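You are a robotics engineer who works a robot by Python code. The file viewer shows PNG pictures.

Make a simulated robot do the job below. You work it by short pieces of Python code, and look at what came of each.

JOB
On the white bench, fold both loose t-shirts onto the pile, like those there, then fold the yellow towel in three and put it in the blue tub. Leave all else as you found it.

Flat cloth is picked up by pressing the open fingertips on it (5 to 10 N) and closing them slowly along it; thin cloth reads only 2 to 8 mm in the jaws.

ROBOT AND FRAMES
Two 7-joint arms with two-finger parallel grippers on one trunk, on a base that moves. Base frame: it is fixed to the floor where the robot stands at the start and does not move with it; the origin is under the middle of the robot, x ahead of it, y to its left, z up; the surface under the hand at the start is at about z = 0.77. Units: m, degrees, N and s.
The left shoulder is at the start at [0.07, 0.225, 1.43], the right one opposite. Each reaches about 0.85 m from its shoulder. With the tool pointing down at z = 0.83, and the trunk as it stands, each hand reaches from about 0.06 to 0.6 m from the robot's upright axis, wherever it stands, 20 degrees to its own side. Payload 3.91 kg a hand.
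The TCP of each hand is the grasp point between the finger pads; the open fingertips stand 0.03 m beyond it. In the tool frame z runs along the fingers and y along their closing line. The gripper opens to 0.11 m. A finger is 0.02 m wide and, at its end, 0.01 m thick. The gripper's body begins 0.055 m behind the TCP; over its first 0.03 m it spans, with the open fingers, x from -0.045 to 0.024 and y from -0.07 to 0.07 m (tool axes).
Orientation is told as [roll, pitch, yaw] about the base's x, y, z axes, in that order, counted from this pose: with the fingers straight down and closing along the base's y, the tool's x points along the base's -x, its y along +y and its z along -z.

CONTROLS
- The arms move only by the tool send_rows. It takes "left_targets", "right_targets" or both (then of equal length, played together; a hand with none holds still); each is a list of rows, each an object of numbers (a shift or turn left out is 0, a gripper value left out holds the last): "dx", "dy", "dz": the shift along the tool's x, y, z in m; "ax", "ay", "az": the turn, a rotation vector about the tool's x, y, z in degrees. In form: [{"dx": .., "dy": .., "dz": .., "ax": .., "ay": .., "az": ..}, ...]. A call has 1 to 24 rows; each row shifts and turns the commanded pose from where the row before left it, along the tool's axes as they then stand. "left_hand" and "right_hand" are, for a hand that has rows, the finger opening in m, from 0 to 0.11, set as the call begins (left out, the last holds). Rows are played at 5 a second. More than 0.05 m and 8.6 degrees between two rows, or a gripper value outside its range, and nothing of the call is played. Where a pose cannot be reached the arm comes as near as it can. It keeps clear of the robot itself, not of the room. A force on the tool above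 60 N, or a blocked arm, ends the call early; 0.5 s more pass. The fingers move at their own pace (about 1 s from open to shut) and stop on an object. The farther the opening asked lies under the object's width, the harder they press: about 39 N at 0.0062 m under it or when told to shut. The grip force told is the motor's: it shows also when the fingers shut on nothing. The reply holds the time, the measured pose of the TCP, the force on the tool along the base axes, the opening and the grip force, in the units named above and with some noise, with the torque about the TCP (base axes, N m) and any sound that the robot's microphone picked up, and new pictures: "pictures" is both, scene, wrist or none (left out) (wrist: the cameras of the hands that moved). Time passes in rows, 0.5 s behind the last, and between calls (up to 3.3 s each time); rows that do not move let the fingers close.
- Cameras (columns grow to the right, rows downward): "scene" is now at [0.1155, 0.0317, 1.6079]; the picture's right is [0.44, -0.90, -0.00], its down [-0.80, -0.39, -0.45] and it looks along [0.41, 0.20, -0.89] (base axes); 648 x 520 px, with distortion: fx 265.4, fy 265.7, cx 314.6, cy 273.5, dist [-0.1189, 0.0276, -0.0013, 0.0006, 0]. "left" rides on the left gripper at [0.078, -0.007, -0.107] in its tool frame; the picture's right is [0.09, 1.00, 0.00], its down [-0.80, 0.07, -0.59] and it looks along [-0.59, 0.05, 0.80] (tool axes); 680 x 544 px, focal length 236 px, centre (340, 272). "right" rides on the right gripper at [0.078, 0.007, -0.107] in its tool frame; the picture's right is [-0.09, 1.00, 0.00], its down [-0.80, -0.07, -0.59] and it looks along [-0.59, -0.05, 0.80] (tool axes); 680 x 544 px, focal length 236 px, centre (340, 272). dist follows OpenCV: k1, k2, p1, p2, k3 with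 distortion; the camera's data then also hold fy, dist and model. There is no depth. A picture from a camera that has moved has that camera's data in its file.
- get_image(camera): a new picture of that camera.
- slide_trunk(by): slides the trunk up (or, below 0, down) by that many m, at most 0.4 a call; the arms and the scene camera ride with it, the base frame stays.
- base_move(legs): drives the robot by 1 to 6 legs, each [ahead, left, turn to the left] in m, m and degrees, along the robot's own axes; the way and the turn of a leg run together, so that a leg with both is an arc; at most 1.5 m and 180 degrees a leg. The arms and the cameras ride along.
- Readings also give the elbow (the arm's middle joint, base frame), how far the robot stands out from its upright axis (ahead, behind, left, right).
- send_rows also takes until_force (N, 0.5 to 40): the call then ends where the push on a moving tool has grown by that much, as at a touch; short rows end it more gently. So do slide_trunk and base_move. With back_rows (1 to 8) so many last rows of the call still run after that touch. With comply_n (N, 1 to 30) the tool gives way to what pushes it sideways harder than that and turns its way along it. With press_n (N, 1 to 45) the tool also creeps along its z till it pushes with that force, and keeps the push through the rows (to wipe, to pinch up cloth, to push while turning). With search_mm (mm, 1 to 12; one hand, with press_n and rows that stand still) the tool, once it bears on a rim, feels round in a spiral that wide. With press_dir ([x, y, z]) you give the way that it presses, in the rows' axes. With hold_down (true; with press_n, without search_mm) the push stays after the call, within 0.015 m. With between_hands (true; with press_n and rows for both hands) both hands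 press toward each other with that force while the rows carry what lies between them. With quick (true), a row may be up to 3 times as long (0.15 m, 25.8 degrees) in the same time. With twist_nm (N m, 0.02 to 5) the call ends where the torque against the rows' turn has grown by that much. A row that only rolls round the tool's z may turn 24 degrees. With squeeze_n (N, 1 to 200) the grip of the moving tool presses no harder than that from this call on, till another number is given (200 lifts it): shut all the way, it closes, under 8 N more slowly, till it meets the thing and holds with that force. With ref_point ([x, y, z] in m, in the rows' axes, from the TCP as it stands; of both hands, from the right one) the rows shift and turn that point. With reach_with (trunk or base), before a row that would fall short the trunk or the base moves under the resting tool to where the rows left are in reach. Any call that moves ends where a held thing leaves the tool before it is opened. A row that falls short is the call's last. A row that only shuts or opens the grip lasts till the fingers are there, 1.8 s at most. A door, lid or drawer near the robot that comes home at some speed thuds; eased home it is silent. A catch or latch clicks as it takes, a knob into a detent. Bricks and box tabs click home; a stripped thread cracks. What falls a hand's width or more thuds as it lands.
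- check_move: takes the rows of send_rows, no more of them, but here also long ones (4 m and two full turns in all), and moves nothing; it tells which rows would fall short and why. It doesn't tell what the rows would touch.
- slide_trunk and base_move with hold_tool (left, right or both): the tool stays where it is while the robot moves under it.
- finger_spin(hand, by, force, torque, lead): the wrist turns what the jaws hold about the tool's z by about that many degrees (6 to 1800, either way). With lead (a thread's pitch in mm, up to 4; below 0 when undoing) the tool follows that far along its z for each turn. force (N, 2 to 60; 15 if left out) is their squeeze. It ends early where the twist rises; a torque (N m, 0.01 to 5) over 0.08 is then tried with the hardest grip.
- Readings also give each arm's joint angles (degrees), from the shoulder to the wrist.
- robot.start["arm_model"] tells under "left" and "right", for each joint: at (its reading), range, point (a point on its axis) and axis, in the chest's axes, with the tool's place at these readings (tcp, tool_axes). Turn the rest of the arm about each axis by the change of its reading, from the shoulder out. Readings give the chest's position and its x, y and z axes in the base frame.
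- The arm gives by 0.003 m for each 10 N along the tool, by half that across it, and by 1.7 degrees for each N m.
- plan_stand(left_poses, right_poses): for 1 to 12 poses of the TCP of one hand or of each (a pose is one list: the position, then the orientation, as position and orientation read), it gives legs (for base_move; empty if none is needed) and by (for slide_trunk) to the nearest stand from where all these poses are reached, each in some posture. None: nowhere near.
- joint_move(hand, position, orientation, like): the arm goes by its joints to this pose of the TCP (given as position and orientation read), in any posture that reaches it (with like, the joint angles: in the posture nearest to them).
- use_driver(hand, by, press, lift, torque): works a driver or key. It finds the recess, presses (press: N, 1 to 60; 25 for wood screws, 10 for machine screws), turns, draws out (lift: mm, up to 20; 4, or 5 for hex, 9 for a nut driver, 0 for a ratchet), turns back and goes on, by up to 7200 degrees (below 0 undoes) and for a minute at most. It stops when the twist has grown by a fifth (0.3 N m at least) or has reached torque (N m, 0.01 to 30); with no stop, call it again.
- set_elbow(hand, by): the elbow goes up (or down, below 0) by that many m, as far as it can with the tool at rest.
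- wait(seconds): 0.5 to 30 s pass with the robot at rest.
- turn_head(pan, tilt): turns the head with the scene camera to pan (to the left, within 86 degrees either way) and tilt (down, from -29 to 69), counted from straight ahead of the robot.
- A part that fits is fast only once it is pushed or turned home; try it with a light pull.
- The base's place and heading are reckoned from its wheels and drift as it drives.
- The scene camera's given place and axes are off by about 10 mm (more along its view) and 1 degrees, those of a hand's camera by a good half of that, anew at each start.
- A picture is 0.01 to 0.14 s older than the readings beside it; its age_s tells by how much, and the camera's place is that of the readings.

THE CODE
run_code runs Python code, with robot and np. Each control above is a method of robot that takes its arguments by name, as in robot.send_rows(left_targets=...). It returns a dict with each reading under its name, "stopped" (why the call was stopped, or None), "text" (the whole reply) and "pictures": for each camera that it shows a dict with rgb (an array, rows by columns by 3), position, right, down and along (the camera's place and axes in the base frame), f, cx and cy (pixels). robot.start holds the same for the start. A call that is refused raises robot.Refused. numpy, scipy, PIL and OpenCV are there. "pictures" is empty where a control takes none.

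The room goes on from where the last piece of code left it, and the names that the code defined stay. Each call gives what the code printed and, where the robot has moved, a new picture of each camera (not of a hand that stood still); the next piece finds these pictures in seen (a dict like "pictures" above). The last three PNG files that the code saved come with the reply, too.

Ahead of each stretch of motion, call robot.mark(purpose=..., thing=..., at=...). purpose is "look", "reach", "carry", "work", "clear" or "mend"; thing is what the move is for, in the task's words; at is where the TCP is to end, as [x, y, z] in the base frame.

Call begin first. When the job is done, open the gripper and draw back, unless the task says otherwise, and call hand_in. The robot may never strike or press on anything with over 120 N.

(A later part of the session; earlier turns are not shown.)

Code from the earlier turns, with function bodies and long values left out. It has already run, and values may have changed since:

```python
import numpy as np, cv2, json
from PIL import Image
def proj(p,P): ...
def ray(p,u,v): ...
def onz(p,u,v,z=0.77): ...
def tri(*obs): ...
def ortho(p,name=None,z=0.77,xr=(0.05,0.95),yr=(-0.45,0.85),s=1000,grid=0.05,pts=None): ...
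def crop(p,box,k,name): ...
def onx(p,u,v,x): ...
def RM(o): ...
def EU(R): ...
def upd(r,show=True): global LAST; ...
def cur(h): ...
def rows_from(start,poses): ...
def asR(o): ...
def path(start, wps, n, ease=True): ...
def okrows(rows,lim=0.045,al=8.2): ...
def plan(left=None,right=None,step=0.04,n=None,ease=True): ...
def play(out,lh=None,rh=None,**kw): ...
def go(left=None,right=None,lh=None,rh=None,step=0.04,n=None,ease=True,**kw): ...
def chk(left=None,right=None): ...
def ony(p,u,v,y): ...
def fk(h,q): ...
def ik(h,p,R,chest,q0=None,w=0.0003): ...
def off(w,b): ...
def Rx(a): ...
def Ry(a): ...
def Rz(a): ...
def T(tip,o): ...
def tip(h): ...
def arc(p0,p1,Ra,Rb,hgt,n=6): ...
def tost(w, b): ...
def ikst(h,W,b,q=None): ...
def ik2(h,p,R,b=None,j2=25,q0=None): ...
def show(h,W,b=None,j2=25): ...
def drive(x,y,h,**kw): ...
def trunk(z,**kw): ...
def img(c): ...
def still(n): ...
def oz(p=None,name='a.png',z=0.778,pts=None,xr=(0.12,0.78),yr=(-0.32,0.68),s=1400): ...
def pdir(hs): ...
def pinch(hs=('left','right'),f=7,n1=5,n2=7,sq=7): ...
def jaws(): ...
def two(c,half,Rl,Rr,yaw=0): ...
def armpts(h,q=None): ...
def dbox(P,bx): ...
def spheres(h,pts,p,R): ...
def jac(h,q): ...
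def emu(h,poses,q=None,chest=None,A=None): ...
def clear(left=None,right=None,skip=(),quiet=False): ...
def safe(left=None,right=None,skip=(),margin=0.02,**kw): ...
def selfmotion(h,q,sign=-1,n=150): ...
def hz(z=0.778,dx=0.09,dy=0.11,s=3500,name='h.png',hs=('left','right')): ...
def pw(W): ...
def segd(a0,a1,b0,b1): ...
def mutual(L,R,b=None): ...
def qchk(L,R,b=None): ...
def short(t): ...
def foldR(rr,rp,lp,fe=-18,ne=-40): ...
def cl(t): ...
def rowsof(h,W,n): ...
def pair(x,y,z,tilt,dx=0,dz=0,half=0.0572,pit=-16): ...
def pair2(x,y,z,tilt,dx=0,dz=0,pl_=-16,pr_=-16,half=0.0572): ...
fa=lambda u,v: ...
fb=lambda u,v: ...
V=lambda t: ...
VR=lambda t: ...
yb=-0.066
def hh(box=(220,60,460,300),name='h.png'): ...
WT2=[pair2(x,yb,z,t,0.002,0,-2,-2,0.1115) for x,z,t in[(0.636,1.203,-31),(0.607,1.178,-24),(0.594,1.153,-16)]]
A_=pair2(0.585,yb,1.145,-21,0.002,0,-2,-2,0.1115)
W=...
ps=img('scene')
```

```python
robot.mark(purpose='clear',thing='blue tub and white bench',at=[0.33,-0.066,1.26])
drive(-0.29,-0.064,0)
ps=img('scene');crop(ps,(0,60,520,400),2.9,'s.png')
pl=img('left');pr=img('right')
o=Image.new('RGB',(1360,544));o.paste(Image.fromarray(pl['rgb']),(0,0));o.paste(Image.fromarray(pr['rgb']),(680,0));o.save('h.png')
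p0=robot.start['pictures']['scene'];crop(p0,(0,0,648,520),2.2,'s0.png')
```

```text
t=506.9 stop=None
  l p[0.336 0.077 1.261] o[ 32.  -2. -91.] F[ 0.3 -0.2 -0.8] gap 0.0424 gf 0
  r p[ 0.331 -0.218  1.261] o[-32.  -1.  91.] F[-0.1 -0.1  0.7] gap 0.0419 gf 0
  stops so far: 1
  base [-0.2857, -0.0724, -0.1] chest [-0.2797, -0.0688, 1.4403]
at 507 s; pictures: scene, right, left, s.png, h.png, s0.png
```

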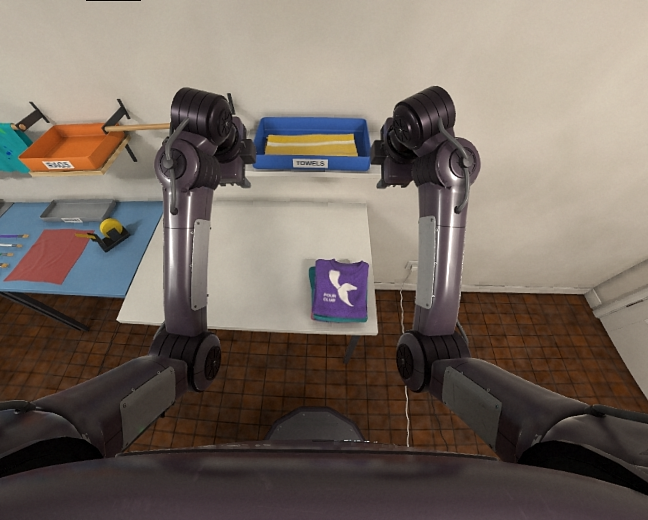

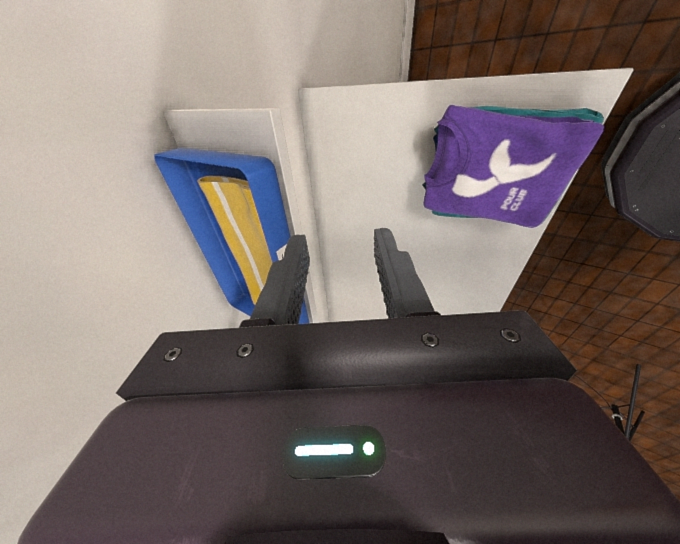

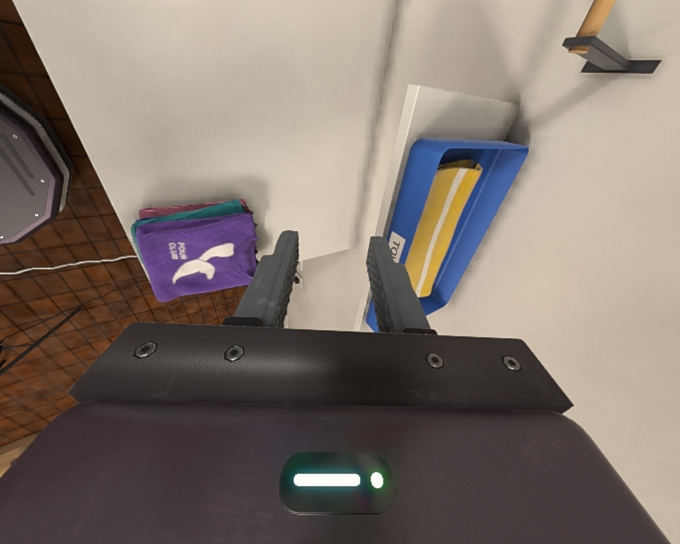

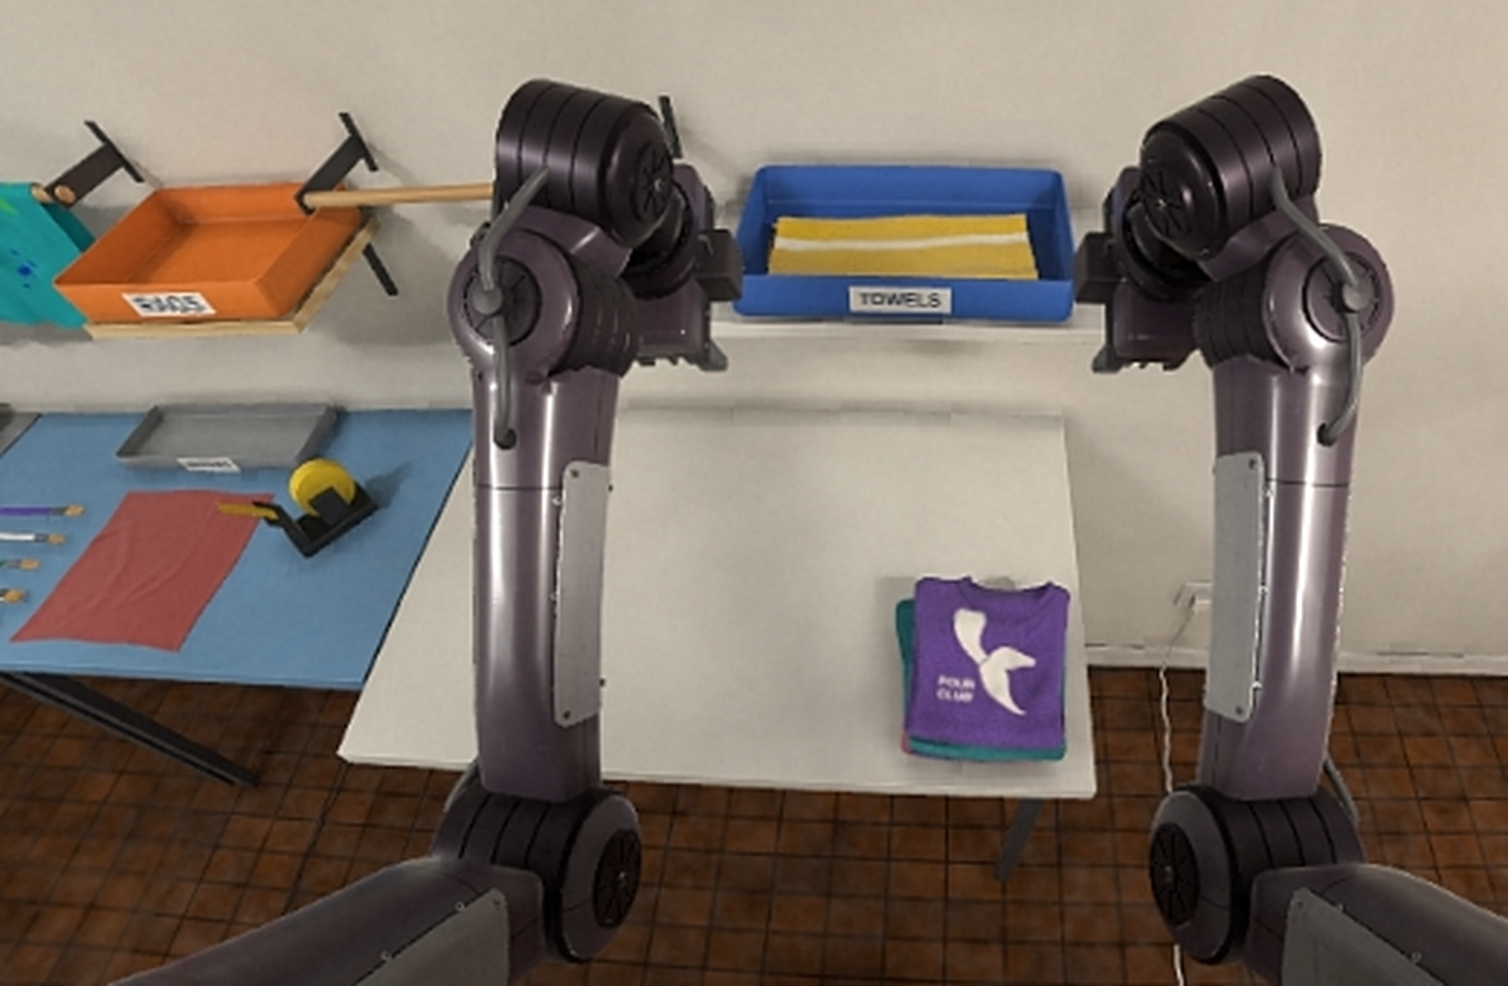

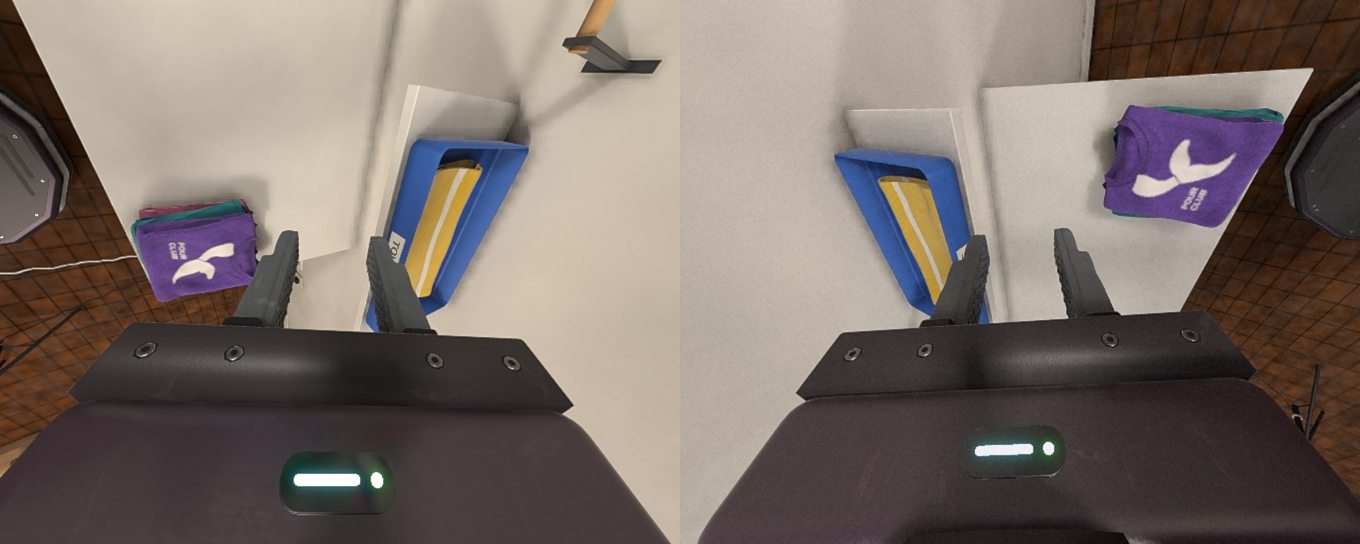

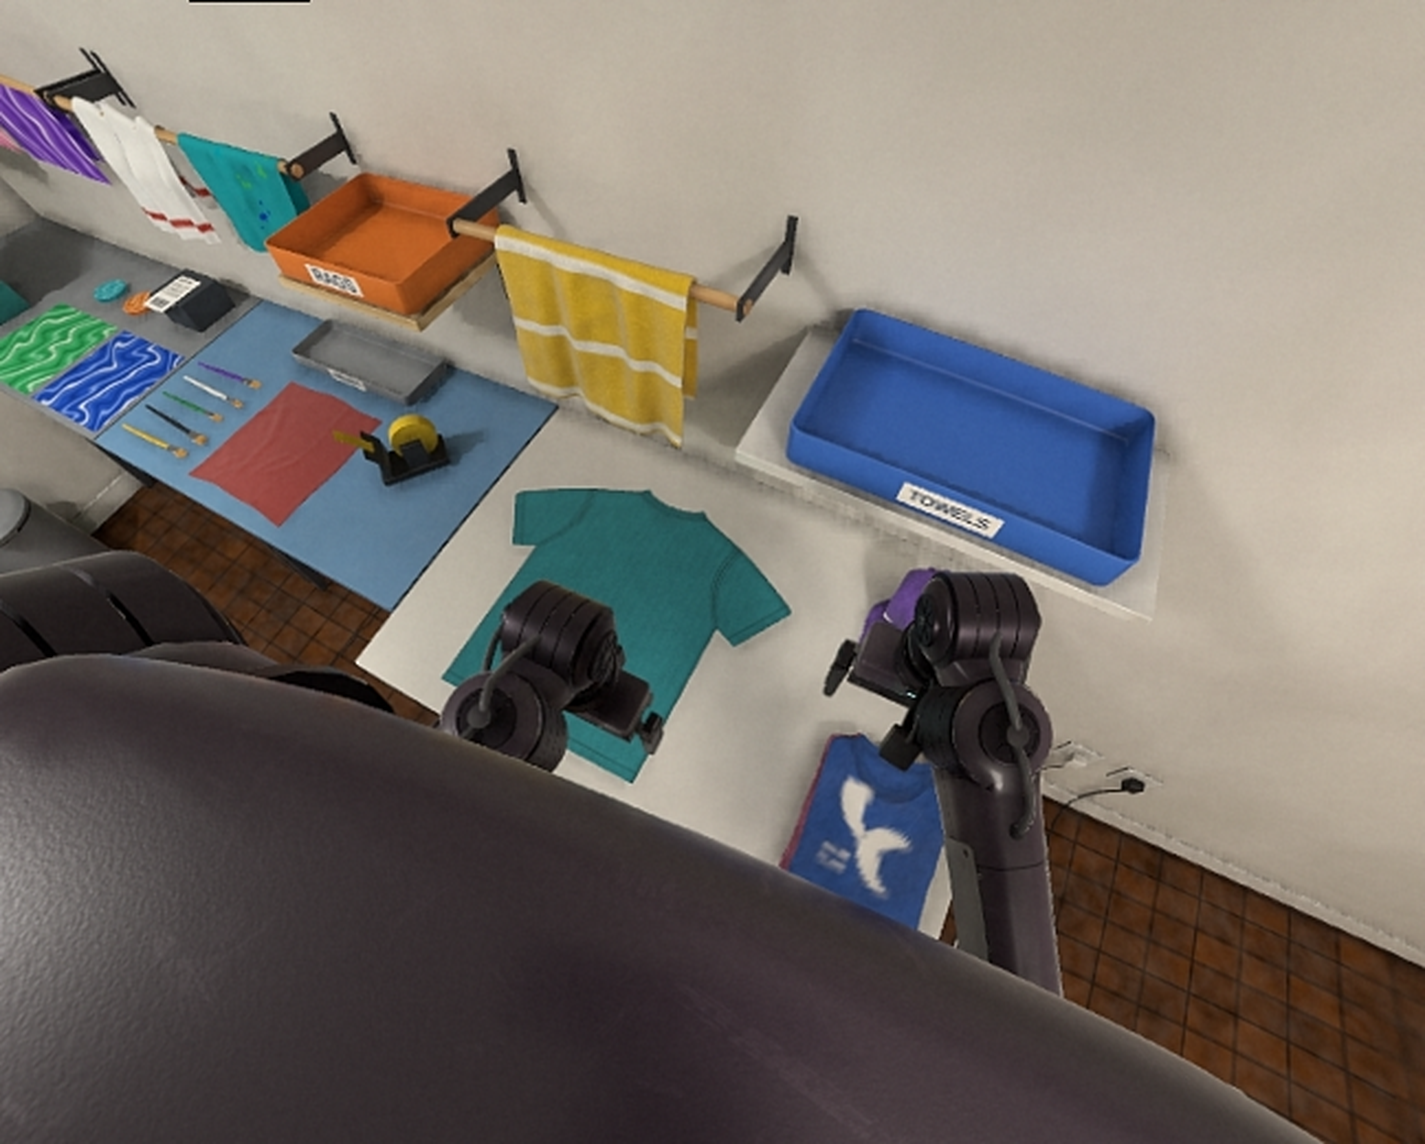

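```python
r = robot.get_image(camera="scene")
from PIL import Image
p = r["pictures"]["scene"] if "pictures" in r else r
im = Image.fromarray(np.asarray(p["rgb"]).astype(np.uint8))
im = im.resize((im.width*2, im.height*2), Image.LANCZOS)
im.save("final_check.png")
print(r.get("text","")[:1500])
```

```text
taken
at 507 s; pictures: final_check.png
```

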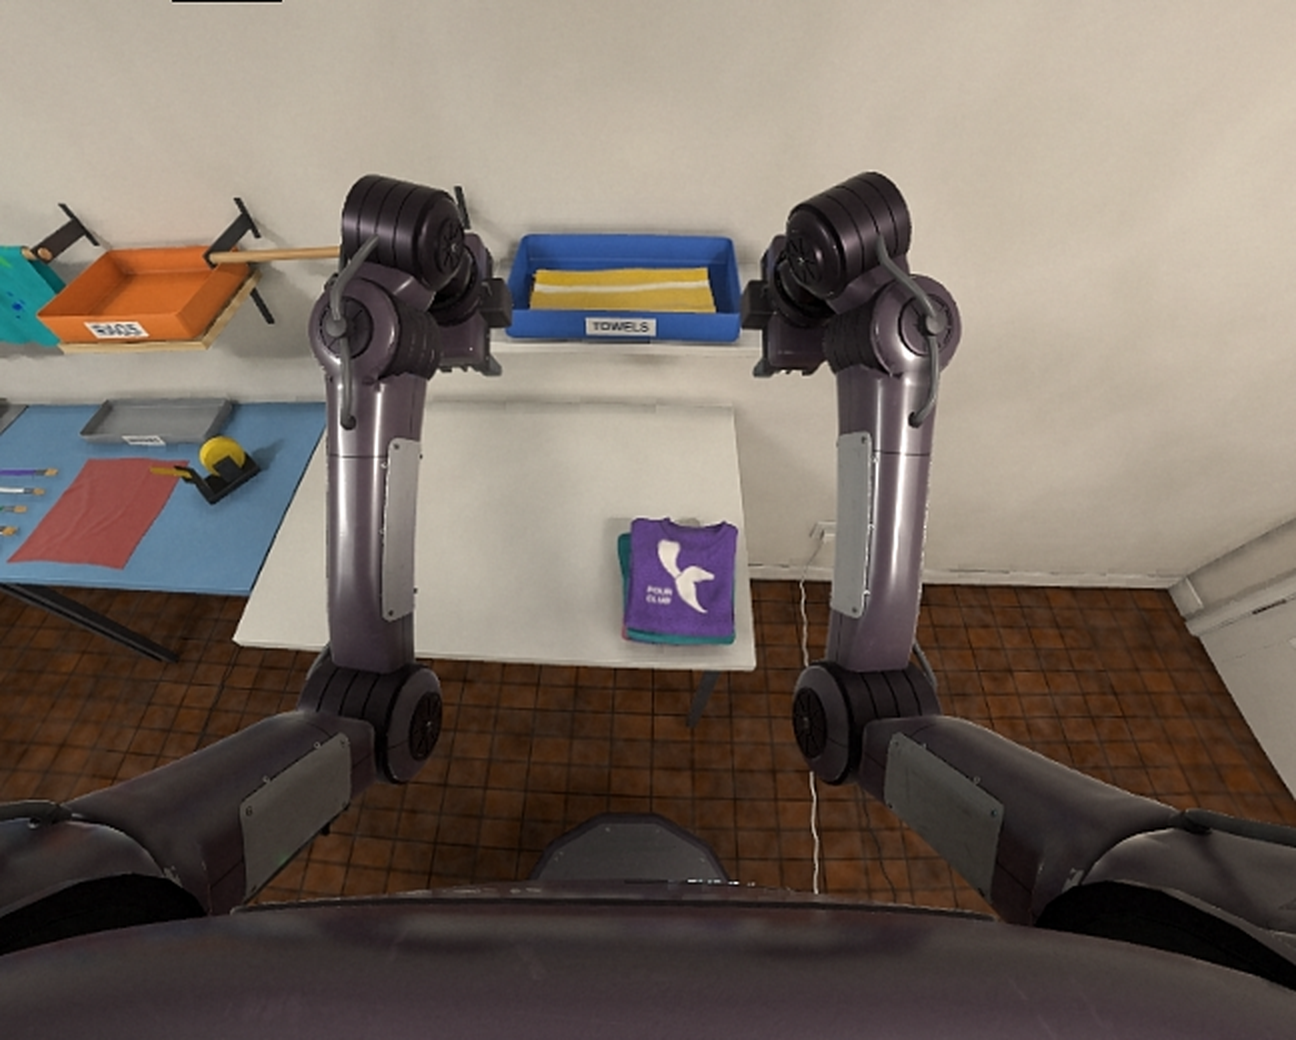

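Request:
hand_in()

```text
Handed in.
```

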